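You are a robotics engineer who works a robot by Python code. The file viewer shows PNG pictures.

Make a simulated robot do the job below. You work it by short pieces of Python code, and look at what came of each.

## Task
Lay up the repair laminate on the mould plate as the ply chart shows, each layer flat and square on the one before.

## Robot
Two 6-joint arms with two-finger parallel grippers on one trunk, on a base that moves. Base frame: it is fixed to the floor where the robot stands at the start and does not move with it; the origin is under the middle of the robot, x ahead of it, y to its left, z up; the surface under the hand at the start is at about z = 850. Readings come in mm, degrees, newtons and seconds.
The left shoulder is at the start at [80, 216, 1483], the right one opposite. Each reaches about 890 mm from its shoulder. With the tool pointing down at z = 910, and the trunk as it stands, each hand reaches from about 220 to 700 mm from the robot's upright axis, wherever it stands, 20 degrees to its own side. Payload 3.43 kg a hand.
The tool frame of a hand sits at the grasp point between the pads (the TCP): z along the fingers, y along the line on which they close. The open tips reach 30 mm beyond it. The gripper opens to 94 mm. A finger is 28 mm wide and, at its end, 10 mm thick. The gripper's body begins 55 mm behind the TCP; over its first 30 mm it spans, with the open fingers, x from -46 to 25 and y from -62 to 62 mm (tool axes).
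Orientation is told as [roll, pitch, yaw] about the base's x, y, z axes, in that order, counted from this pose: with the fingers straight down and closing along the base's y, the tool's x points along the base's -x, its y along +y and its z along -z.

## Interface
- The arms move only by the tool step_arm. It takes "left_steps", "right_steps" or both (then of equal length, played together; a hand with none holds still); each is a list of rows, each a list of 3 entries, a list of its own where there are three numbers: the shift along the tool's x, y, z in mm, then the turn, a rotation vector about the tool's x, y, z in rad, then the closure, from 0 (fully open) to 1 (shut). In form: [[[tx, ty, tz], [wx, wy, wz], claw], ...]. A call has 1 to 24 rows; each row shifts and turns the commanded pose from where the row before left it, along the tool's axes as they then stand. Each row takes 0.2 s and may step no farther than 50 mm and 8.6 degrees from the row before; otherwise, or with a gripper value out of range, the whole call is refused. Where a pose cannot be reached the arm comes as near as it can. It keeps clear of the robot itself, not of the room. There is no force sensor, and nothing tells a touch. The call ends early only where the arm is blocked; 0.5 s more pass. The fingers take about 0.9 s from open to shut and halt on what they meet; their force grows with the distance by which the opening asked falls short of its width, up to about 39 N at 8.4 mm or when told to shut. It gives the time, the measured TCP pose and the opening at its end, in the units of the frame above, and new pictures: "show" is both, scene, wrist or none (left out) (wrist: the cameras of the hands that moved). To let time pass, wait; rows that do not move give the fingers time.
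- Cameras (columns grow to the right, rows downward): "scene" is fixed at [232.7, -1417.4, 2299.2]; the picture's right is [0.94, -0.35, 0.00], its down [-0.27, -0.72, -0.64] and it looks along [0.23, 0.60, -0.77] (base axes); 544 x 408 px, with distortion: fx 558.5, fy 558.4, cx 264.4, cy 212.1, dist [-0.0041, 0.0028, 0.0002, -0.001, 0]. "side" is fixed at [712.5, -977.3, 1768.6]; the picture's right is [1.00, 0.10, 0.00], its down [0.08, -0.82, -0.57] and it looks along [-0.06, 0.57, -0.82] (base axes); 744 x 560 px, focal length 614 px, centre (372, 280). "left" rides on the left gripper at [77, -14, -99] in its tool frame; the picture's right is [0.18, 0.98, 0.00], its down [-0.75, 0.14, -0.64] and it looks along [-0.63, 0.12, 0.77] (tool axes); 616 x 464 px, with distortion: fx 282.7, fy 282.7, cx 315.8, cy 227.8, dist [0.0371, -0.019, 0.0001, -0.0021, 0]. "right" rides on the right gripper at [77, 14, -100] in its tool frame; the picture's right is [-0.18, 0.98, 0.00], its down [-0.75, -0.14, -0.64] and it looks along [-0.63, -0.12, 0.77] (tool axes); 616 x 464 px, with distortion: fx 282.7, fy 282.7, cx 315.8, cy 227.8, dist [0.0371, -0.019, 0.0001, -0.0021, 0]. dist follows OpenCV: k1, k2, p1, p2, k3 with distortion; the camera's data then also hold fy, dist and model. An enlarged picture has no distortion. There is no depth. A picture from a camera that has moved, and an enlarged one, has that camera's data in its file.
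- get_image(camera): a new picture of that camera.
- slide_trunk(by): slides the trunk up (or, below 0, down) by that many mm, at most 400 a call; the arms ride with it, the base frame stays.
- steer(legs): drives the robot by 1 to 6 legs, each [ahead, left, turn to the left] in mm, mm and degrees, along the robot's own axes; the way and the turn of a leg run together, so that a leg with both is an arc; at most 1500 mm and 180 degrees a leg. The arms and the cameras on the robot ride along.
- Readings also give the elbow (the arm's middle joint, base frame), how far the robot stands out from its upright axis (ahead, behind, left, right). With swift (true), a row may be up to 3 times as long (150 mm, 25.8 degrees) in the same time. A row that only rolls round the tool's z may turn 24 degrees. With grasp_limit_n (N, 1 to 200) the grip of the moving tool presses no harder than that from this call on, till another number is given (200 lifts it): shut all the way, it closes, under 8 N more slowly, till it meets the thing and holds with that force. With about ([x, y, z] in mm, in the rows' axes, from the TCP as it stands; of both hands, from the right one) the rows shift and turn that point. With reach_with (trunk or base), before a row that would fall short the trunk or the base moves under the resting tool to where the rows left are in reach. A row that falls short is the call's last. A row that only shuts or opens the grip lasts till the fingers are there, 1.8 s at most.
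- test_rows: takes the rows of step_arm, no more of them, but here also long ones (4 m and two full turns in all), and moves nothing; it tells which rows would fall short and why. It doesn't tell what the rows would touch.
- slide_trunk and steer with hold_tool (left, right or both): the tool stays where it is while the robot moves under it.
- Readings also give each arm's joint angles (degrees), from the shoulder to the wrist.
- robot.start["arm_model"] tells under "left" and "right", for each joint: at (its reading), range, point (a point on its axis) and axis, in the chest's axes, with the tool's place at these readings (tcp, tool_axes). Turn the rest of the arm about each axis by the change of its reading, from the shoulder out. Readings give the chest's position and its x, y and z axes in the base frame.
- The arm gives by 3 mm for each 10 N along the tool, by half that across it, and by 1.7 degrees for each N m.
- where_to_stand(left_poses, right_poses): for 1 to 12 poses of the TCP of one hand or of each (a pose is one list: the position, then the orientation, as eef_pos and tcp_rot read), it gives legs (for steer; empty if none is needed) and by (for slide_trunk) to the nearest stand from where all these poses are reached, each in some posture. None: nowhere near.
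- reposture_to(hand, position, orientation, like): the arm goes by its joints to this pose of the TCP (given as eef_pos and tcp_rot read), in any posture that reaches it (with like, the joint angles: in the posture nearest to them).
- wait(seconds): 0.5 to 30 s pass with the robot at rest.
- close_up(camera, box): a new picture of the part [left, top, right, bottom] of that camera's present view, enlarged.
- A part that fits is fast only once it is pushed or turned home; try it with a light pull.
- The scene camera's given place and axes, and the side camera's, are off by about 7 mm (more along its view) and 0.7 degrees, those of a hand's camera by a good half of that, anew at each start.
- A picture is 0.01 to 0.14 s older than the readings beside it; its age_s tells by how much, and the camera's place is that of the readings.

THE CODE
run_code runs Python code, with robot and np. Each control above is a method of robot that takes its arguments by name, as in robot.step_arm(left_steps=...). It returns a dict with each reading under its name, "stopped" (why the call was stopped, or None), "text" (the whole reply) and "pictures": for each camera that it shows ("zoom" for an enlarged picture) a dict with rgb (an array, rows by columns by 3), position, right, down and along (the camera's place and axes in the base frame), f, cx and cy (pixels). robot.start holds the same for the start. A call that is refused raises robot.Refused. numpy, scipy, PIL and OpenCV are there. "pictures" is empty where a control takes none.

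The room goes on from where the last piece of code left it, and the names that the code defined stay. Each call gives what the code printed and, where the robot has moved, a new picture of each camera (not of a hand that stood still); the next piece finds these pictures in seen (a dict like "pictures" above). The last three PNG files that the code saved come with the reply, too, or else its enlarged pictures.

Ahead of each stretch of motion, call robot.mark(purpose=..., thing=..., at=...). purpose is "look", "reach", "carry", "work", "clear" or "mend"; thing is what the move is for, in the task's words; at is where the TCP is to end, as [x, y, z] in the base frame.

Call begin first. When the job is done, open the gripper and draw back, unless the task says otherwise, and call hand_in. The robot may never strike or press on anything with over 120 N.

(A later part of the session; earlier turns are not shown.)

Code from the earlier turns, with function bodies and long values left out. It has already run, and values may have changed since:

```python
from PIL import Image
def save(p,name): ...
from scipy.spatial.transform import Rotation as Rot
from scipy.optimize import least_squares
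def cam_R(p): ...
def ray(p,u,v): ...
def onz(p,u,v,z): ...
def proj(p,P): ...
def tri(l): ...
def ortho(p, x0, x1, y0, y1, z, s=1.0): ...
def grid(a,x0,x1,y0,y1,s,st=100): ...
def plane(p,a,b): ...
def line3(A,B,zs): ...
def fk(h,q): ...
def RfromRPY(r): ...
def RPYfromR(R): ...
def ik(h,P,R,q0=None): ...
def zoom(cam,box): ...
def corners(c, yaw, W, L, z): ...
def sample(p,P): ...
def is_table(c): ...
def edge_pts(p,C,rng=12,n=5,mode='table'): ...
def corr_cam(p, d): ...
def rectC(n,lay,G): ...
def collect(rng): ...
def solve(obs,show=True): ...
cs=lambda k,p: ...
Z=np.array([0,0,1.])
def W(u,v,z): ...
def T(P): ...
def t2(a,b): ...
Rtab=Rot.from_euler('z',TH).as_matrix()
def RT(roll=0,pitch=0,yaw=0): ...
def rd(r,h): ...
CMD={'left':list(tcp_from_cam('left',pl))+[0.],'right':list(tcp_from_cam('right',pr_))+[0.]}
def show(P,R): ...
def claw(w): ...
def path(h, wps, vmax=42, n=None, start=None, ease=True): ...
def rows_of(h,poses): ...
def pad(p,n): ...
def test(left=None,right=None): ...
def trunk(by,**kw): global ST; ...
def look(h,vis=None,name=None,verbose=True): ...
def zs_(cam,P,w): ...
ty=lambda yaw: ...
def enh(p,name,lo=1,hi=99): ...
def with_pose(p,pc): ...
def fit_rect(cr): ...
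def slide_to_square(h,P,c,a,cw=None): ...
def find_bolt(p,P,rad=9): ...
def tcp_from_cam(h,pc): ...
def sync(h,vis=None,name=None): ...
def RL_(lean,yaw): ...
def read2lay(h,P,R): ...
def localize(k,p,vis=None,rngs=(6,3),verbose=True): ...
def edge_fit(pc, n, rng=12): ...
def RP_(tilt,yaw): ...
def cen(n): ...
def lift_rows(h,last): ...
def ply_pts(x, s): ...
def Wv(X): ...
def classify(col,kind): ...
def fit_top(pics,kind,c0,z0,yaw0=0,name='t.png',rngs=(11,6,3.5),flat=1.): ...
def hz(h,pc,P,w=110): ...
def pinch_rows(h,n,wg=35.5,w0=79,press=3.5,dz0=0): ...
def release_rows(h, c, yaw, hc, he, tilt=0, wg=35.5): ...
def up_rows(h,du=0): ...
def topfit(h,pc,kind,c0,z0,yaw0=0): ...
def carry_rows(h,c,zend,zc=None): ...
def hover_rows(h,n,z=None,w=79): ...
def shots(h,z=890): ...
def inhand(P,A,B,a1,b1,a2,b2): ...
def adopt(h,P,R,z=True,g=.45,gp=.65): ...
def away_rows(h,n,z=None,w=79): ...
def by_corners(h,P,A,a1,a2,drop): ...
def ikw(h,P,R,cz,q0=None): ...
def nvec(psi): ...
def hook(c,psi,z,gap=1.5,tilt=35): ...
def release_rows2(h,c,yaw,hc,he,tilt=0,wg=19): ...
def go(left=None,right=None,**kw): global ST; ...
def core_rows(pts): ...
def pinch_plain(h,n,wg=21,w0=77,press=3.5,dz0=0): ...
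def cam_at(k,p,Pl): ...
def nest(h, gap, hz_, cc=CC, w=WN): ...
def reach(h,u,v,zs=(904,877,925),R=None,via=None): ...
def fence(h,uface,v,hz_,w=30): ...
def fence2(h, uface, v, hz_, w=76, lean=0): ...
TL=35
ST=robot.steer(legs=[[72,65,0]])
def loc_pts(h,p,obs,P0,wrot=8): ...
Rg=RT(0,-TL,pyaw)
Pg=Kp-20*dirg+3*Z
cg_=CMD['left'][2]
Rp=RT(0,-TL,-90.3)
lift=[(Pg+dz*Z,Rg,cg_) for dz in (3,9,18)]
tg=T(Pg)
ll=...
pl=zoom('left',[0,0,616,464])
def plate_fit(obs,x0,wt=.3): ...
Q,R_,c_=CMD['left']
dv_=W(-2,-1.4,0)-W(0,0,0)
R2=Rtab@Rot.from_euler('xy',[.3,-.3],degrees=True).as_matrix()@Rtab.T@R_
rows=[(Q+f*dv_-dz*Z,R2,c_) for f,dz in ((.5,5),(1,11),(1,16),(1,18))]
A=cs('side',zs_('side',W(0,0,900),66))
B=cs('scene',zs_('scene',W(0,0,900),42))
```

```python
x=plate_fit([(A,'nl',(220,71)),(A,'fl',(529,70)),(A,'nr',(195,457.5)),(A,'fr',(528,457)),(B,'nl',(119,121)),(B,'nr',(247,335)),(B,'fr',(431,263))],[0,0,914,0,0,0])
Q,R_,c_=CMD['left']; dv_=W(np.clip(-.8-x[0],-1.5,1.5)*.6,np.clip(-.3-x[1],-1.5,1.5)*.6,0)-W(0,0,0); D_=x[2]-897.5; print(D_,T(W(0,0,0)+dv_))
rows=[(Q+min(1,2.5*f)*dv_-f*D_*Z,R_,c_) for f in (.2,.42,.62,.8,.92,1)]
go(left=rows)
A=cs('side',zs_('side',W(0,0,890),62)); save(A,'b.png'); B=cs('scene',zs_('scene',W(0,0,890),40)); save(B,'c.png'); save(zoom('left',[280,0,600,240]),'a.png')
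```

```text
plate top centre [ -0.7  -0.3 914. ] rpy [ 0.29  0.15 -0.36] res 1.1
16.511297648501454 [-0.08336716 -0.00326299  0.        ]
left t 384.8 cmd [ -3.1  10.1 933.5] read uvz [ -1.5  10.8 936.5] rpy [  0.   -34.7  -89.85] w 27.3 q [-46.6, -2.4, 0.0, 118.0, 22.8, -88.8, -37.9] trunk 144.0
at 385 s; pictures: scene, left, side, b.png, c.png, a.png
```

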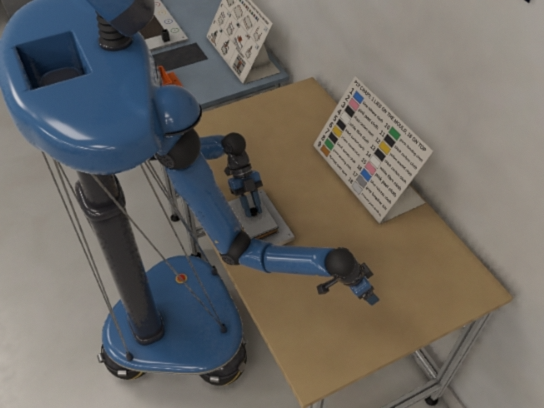

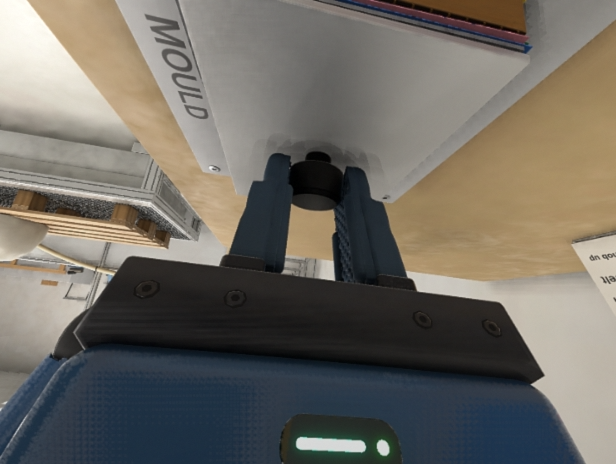

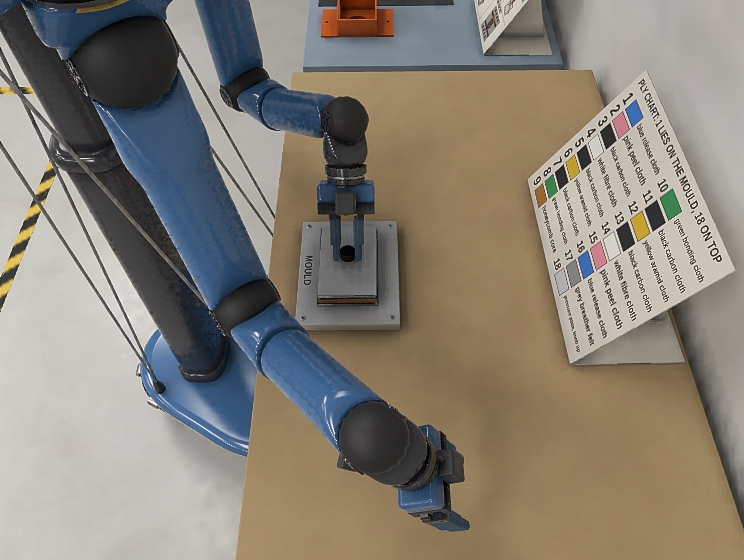

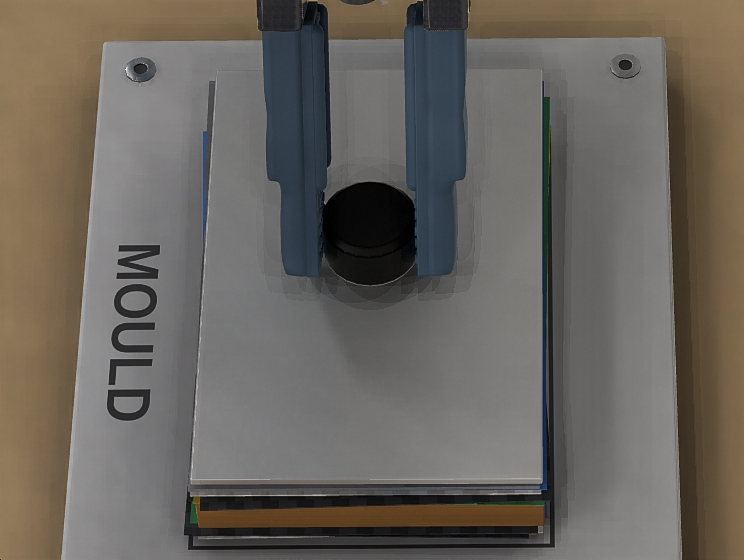

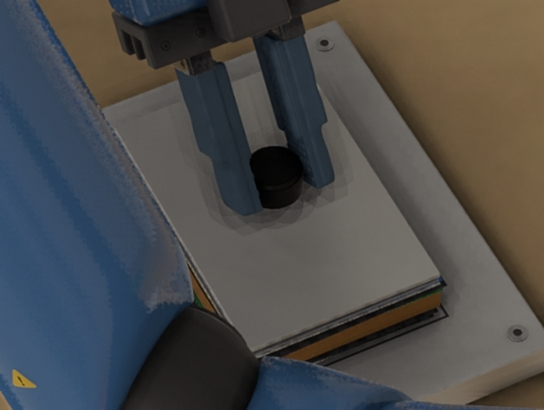

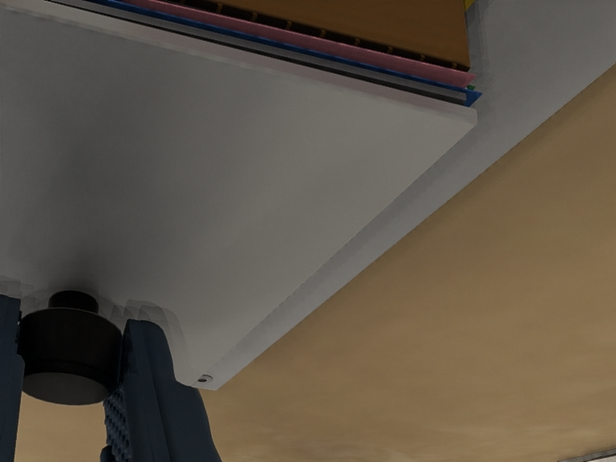

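```python
Q,R_,c_=CMD['left']
rows=[(Q-dz*Z,R_,c_) for dz in (2,3.6,4.5)]
go(left=rows); z1=T(rd(ST,'left')[0])[2]
A0=cs('side',zs_('side',W(0,0,890),62)); save(A0,'a.png')
Q,R_,c_=CMD['left']; dirp=R_[:,2]
rows=[(Q+.8*Z,R_,claw(34)),(Q+1.5*Z,R_,claw(58)),(Q+1.5*Z,R_,claw(62))]
rows+=path('left',[(Q-35*dirp+6*Z,R_,claw(70)),(W(10,120,1020),R_,claw(80)),(W(60,290,1040),RT(0,-28,-70),claw(90))],start=rows[-1],vmax=42)
robot.mark(purpose='clear',thing='pressure plate (layer 18)',at=list(map(float,rows[-1][0])))
go(left=rows)
A=cs('side',zs_('side',W(0,0,890),62)); save(A,'b.png'); B=cs('scene',zs_('scene',W(0,0,890),40)); save(B,'c.png')
```

```text
left t 385.6 cmd [ -3.1  10.1 929. ] read uvz [ -2.9  12.2 935.2] rpy [  0.2  -35.   -89.95] w 27.3 q [-46.6, -2.7, 0.0, 117.9, 22.9, -88.2, -38.1] trunk 144.0
left hand would fall short: row 9, 10, 11, 12 (row 9: joint 5 at its end (1 is at the shoulder); short by 20.0 mm and 2.0 degrees; the last pose is in reach with the trunk moved by 100.0 mm; with reach_with the robot looks for a place from which the rows are in reach)
Traceback (most recent call last):
  File "code179", line 10, in <module>
    go(left=rows)
    ~~^^^^^^^^^^^
  File "code100", line 10, in go
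    if 'fall short' in tx: print(tx); raise RuntimeError('would fall short; not moved')
                                      ^^^^^^^^^^^^^^^^^^^^^^^^^^^^^^^^^^^^^^^^^^^^^^^^^
RuntimeError: would fall short; not moved
at 386 s; pictures: scene, side, a.png
```

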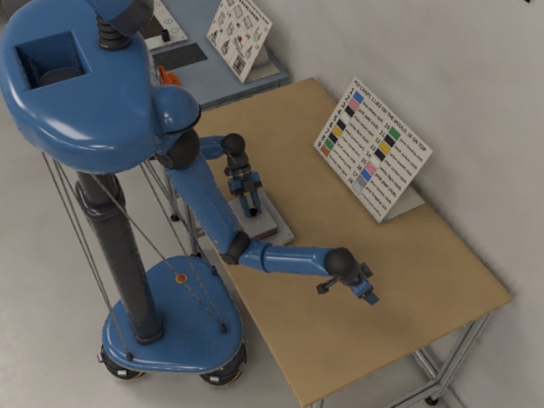

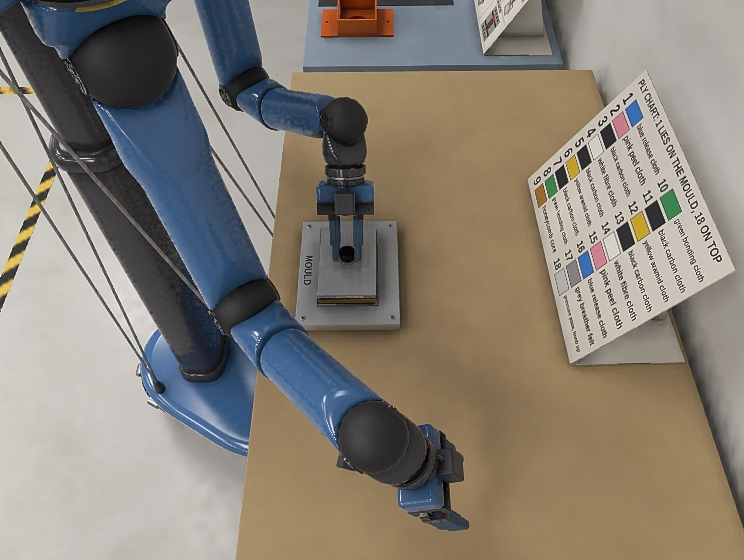

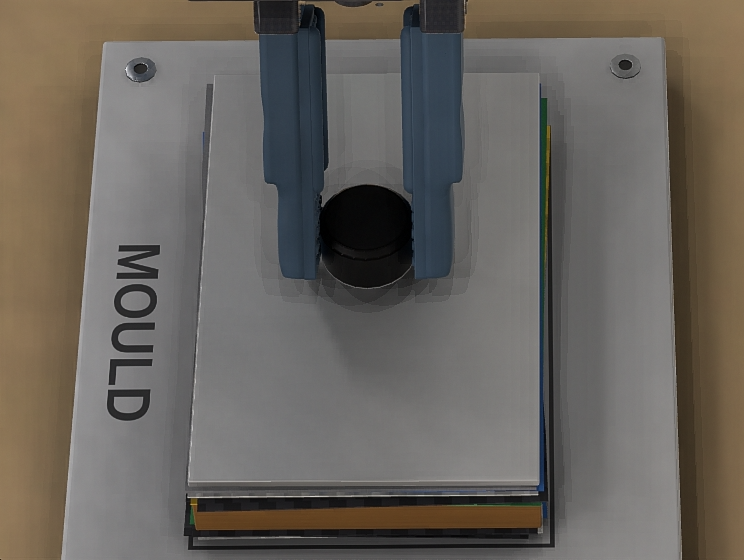

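```python
Q,R_,c_=CMD['left']; dirp=R_[:,2]
rows=[(Q+2.2*Z,R_,c_),(Q+3*Z,R_,claw(36)),(Q+3*Z,R_,claw(62))]
rows+=path('left',[(Q-35*dirp+9*Z,R_,claw(72)),(W(25,120,988),R_,claw(84)),(W(110,280,990),RT(0,-35,-70),claw(94.2))],start=rows[-1],vmax=42)
robot.mark(purpose='clear',thing='pressure plate (layer 18)',at=list(map(float,rows[-1][0])))
go(left=rows)
A=cs('side',zs_('side',W(0,0,885),58)); save(A,'b.png'); B=cs('scene',zs_('scene',W(0,0,885),38)); save(B,'c.png'); save(zoom('left',[0,0,616,464]),'a.png')
```

```text
left t 389.1 cmd [110. 280. 990.] read uvz [109.6 282.8 991. ] rpy [ -0.6  -34.9  -69.05] w 93.4 q [5.9, -3.1, 0.0, 129.7, 36.7, -112.0, -56.3] trunk 144.0
at 389 s; pictures: scene, left, side, b.png, c.png, a.png
```

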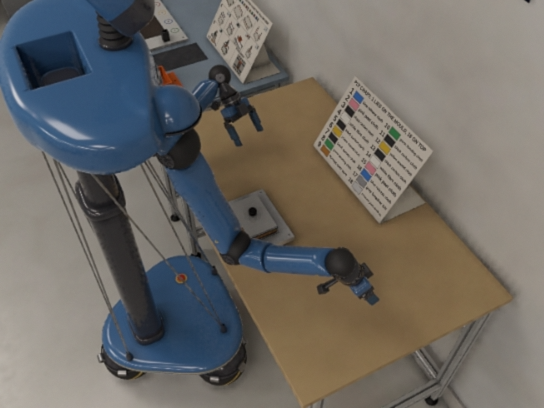

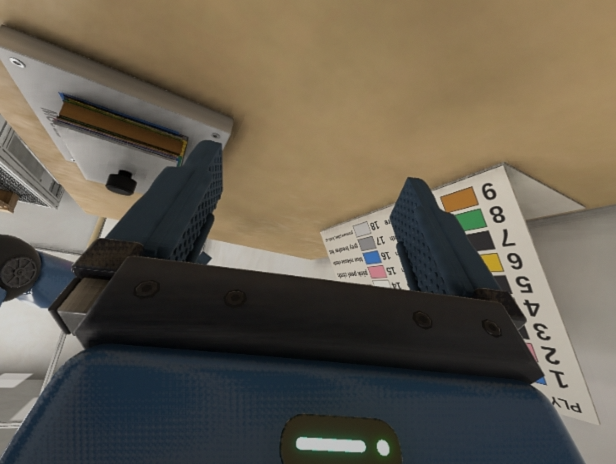

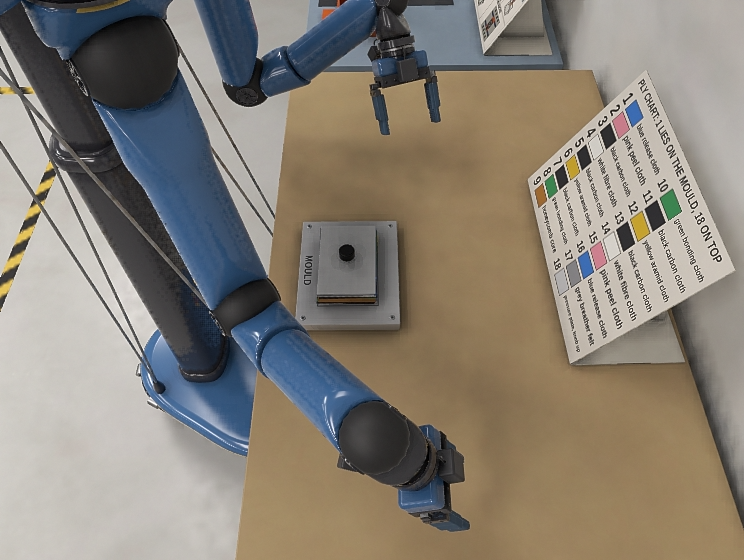

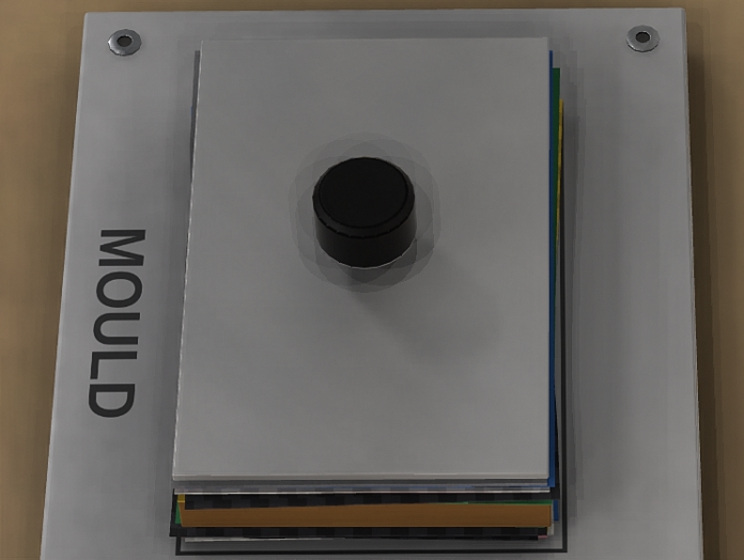

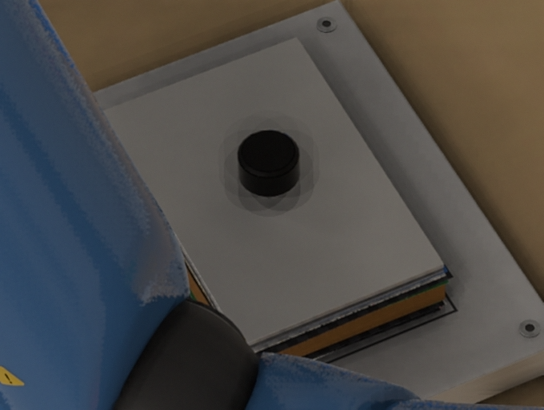

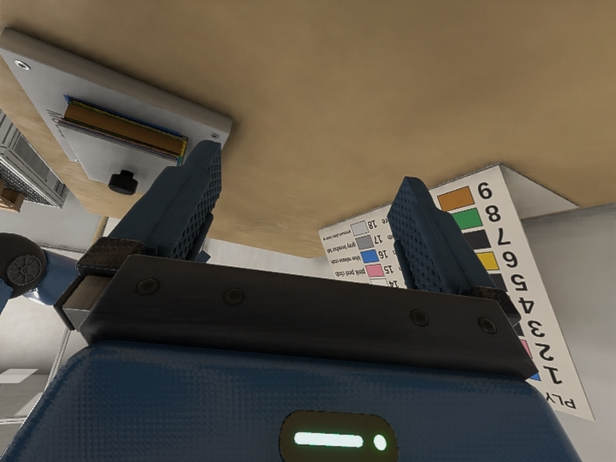

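```python
ST2=robot.wait(seconds=2.0)
A2=cs('side',zs_('side',W(0,0,885),58)); print('change',np.abs(np.asarray(A2['rgb']).astype(float)-np.asarray(A['rgb']).astype(float)).mean())
x=plate_fit([(A,'nl',(202,39)),(A,'fl',(548,37)),(A,'nr',(173,475)),(A,'fr',(548,474)),(B,'fl',(298,39)),(B,'fr',(444,264))],[0,0,897,0,0,0])
z_=zoom('left',[40,80,200,200]); Image.fromarray(np.asarray(z_['rgb']).astype('uint8')).rotate(200,resample=Image.BICUBIC).save('a.png')
save(cs('side',zs_('side',W(0,-75,880),36)),'b.png')
print(ST2['left_gripper_width'],ST2['right_gripper_width'])
```

```text
change 0.9159650217613927
plate top centre [ -1.3   2.  898.6] rpy [ 0.07 -0.18 -0.37] res 1.4
93.4 75.3
at 391 s; pictures: scene, side, a.png, b.png
```

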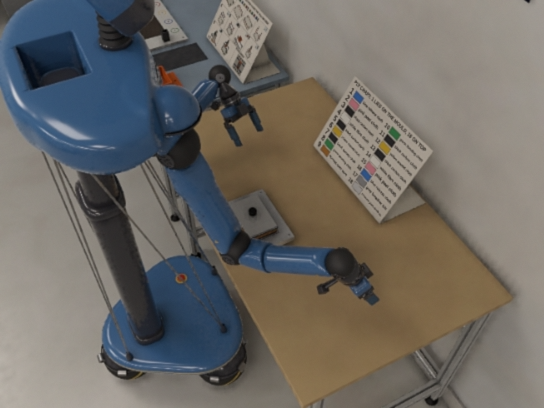

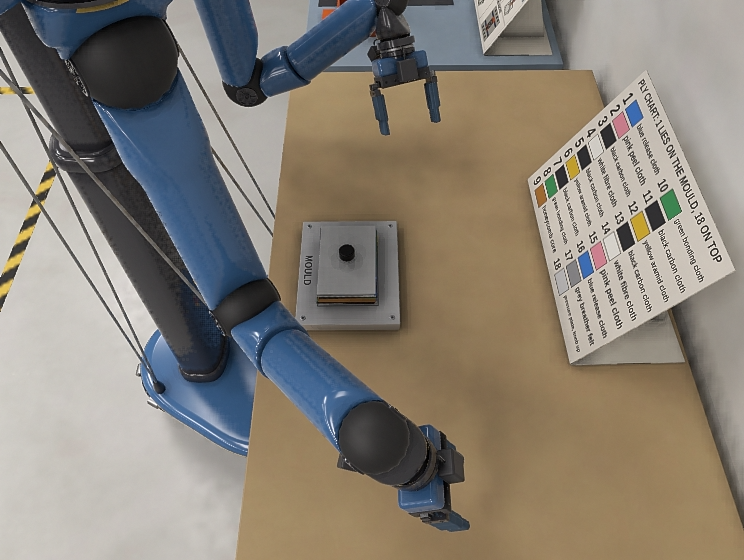

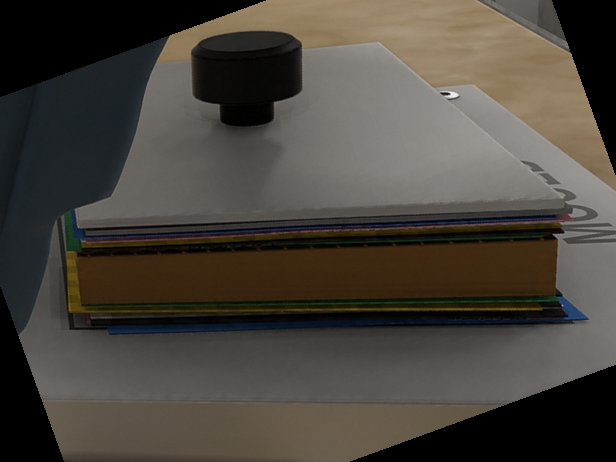

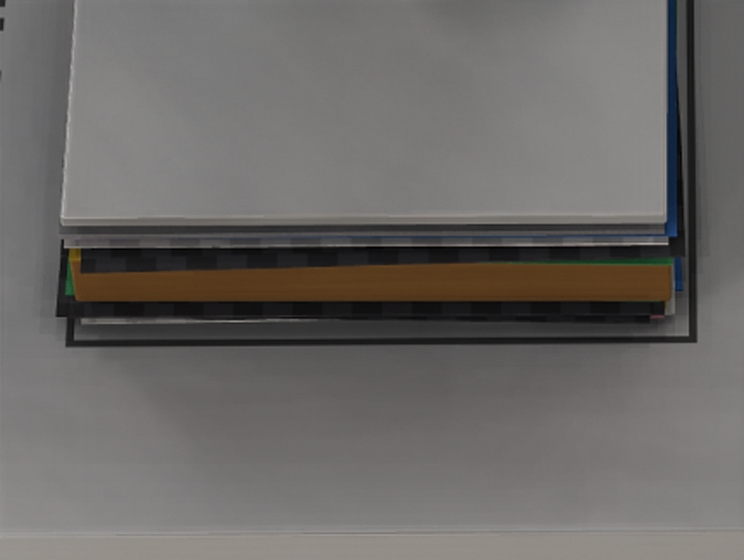

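Request:
hand_in()

```text
Handed in.
```

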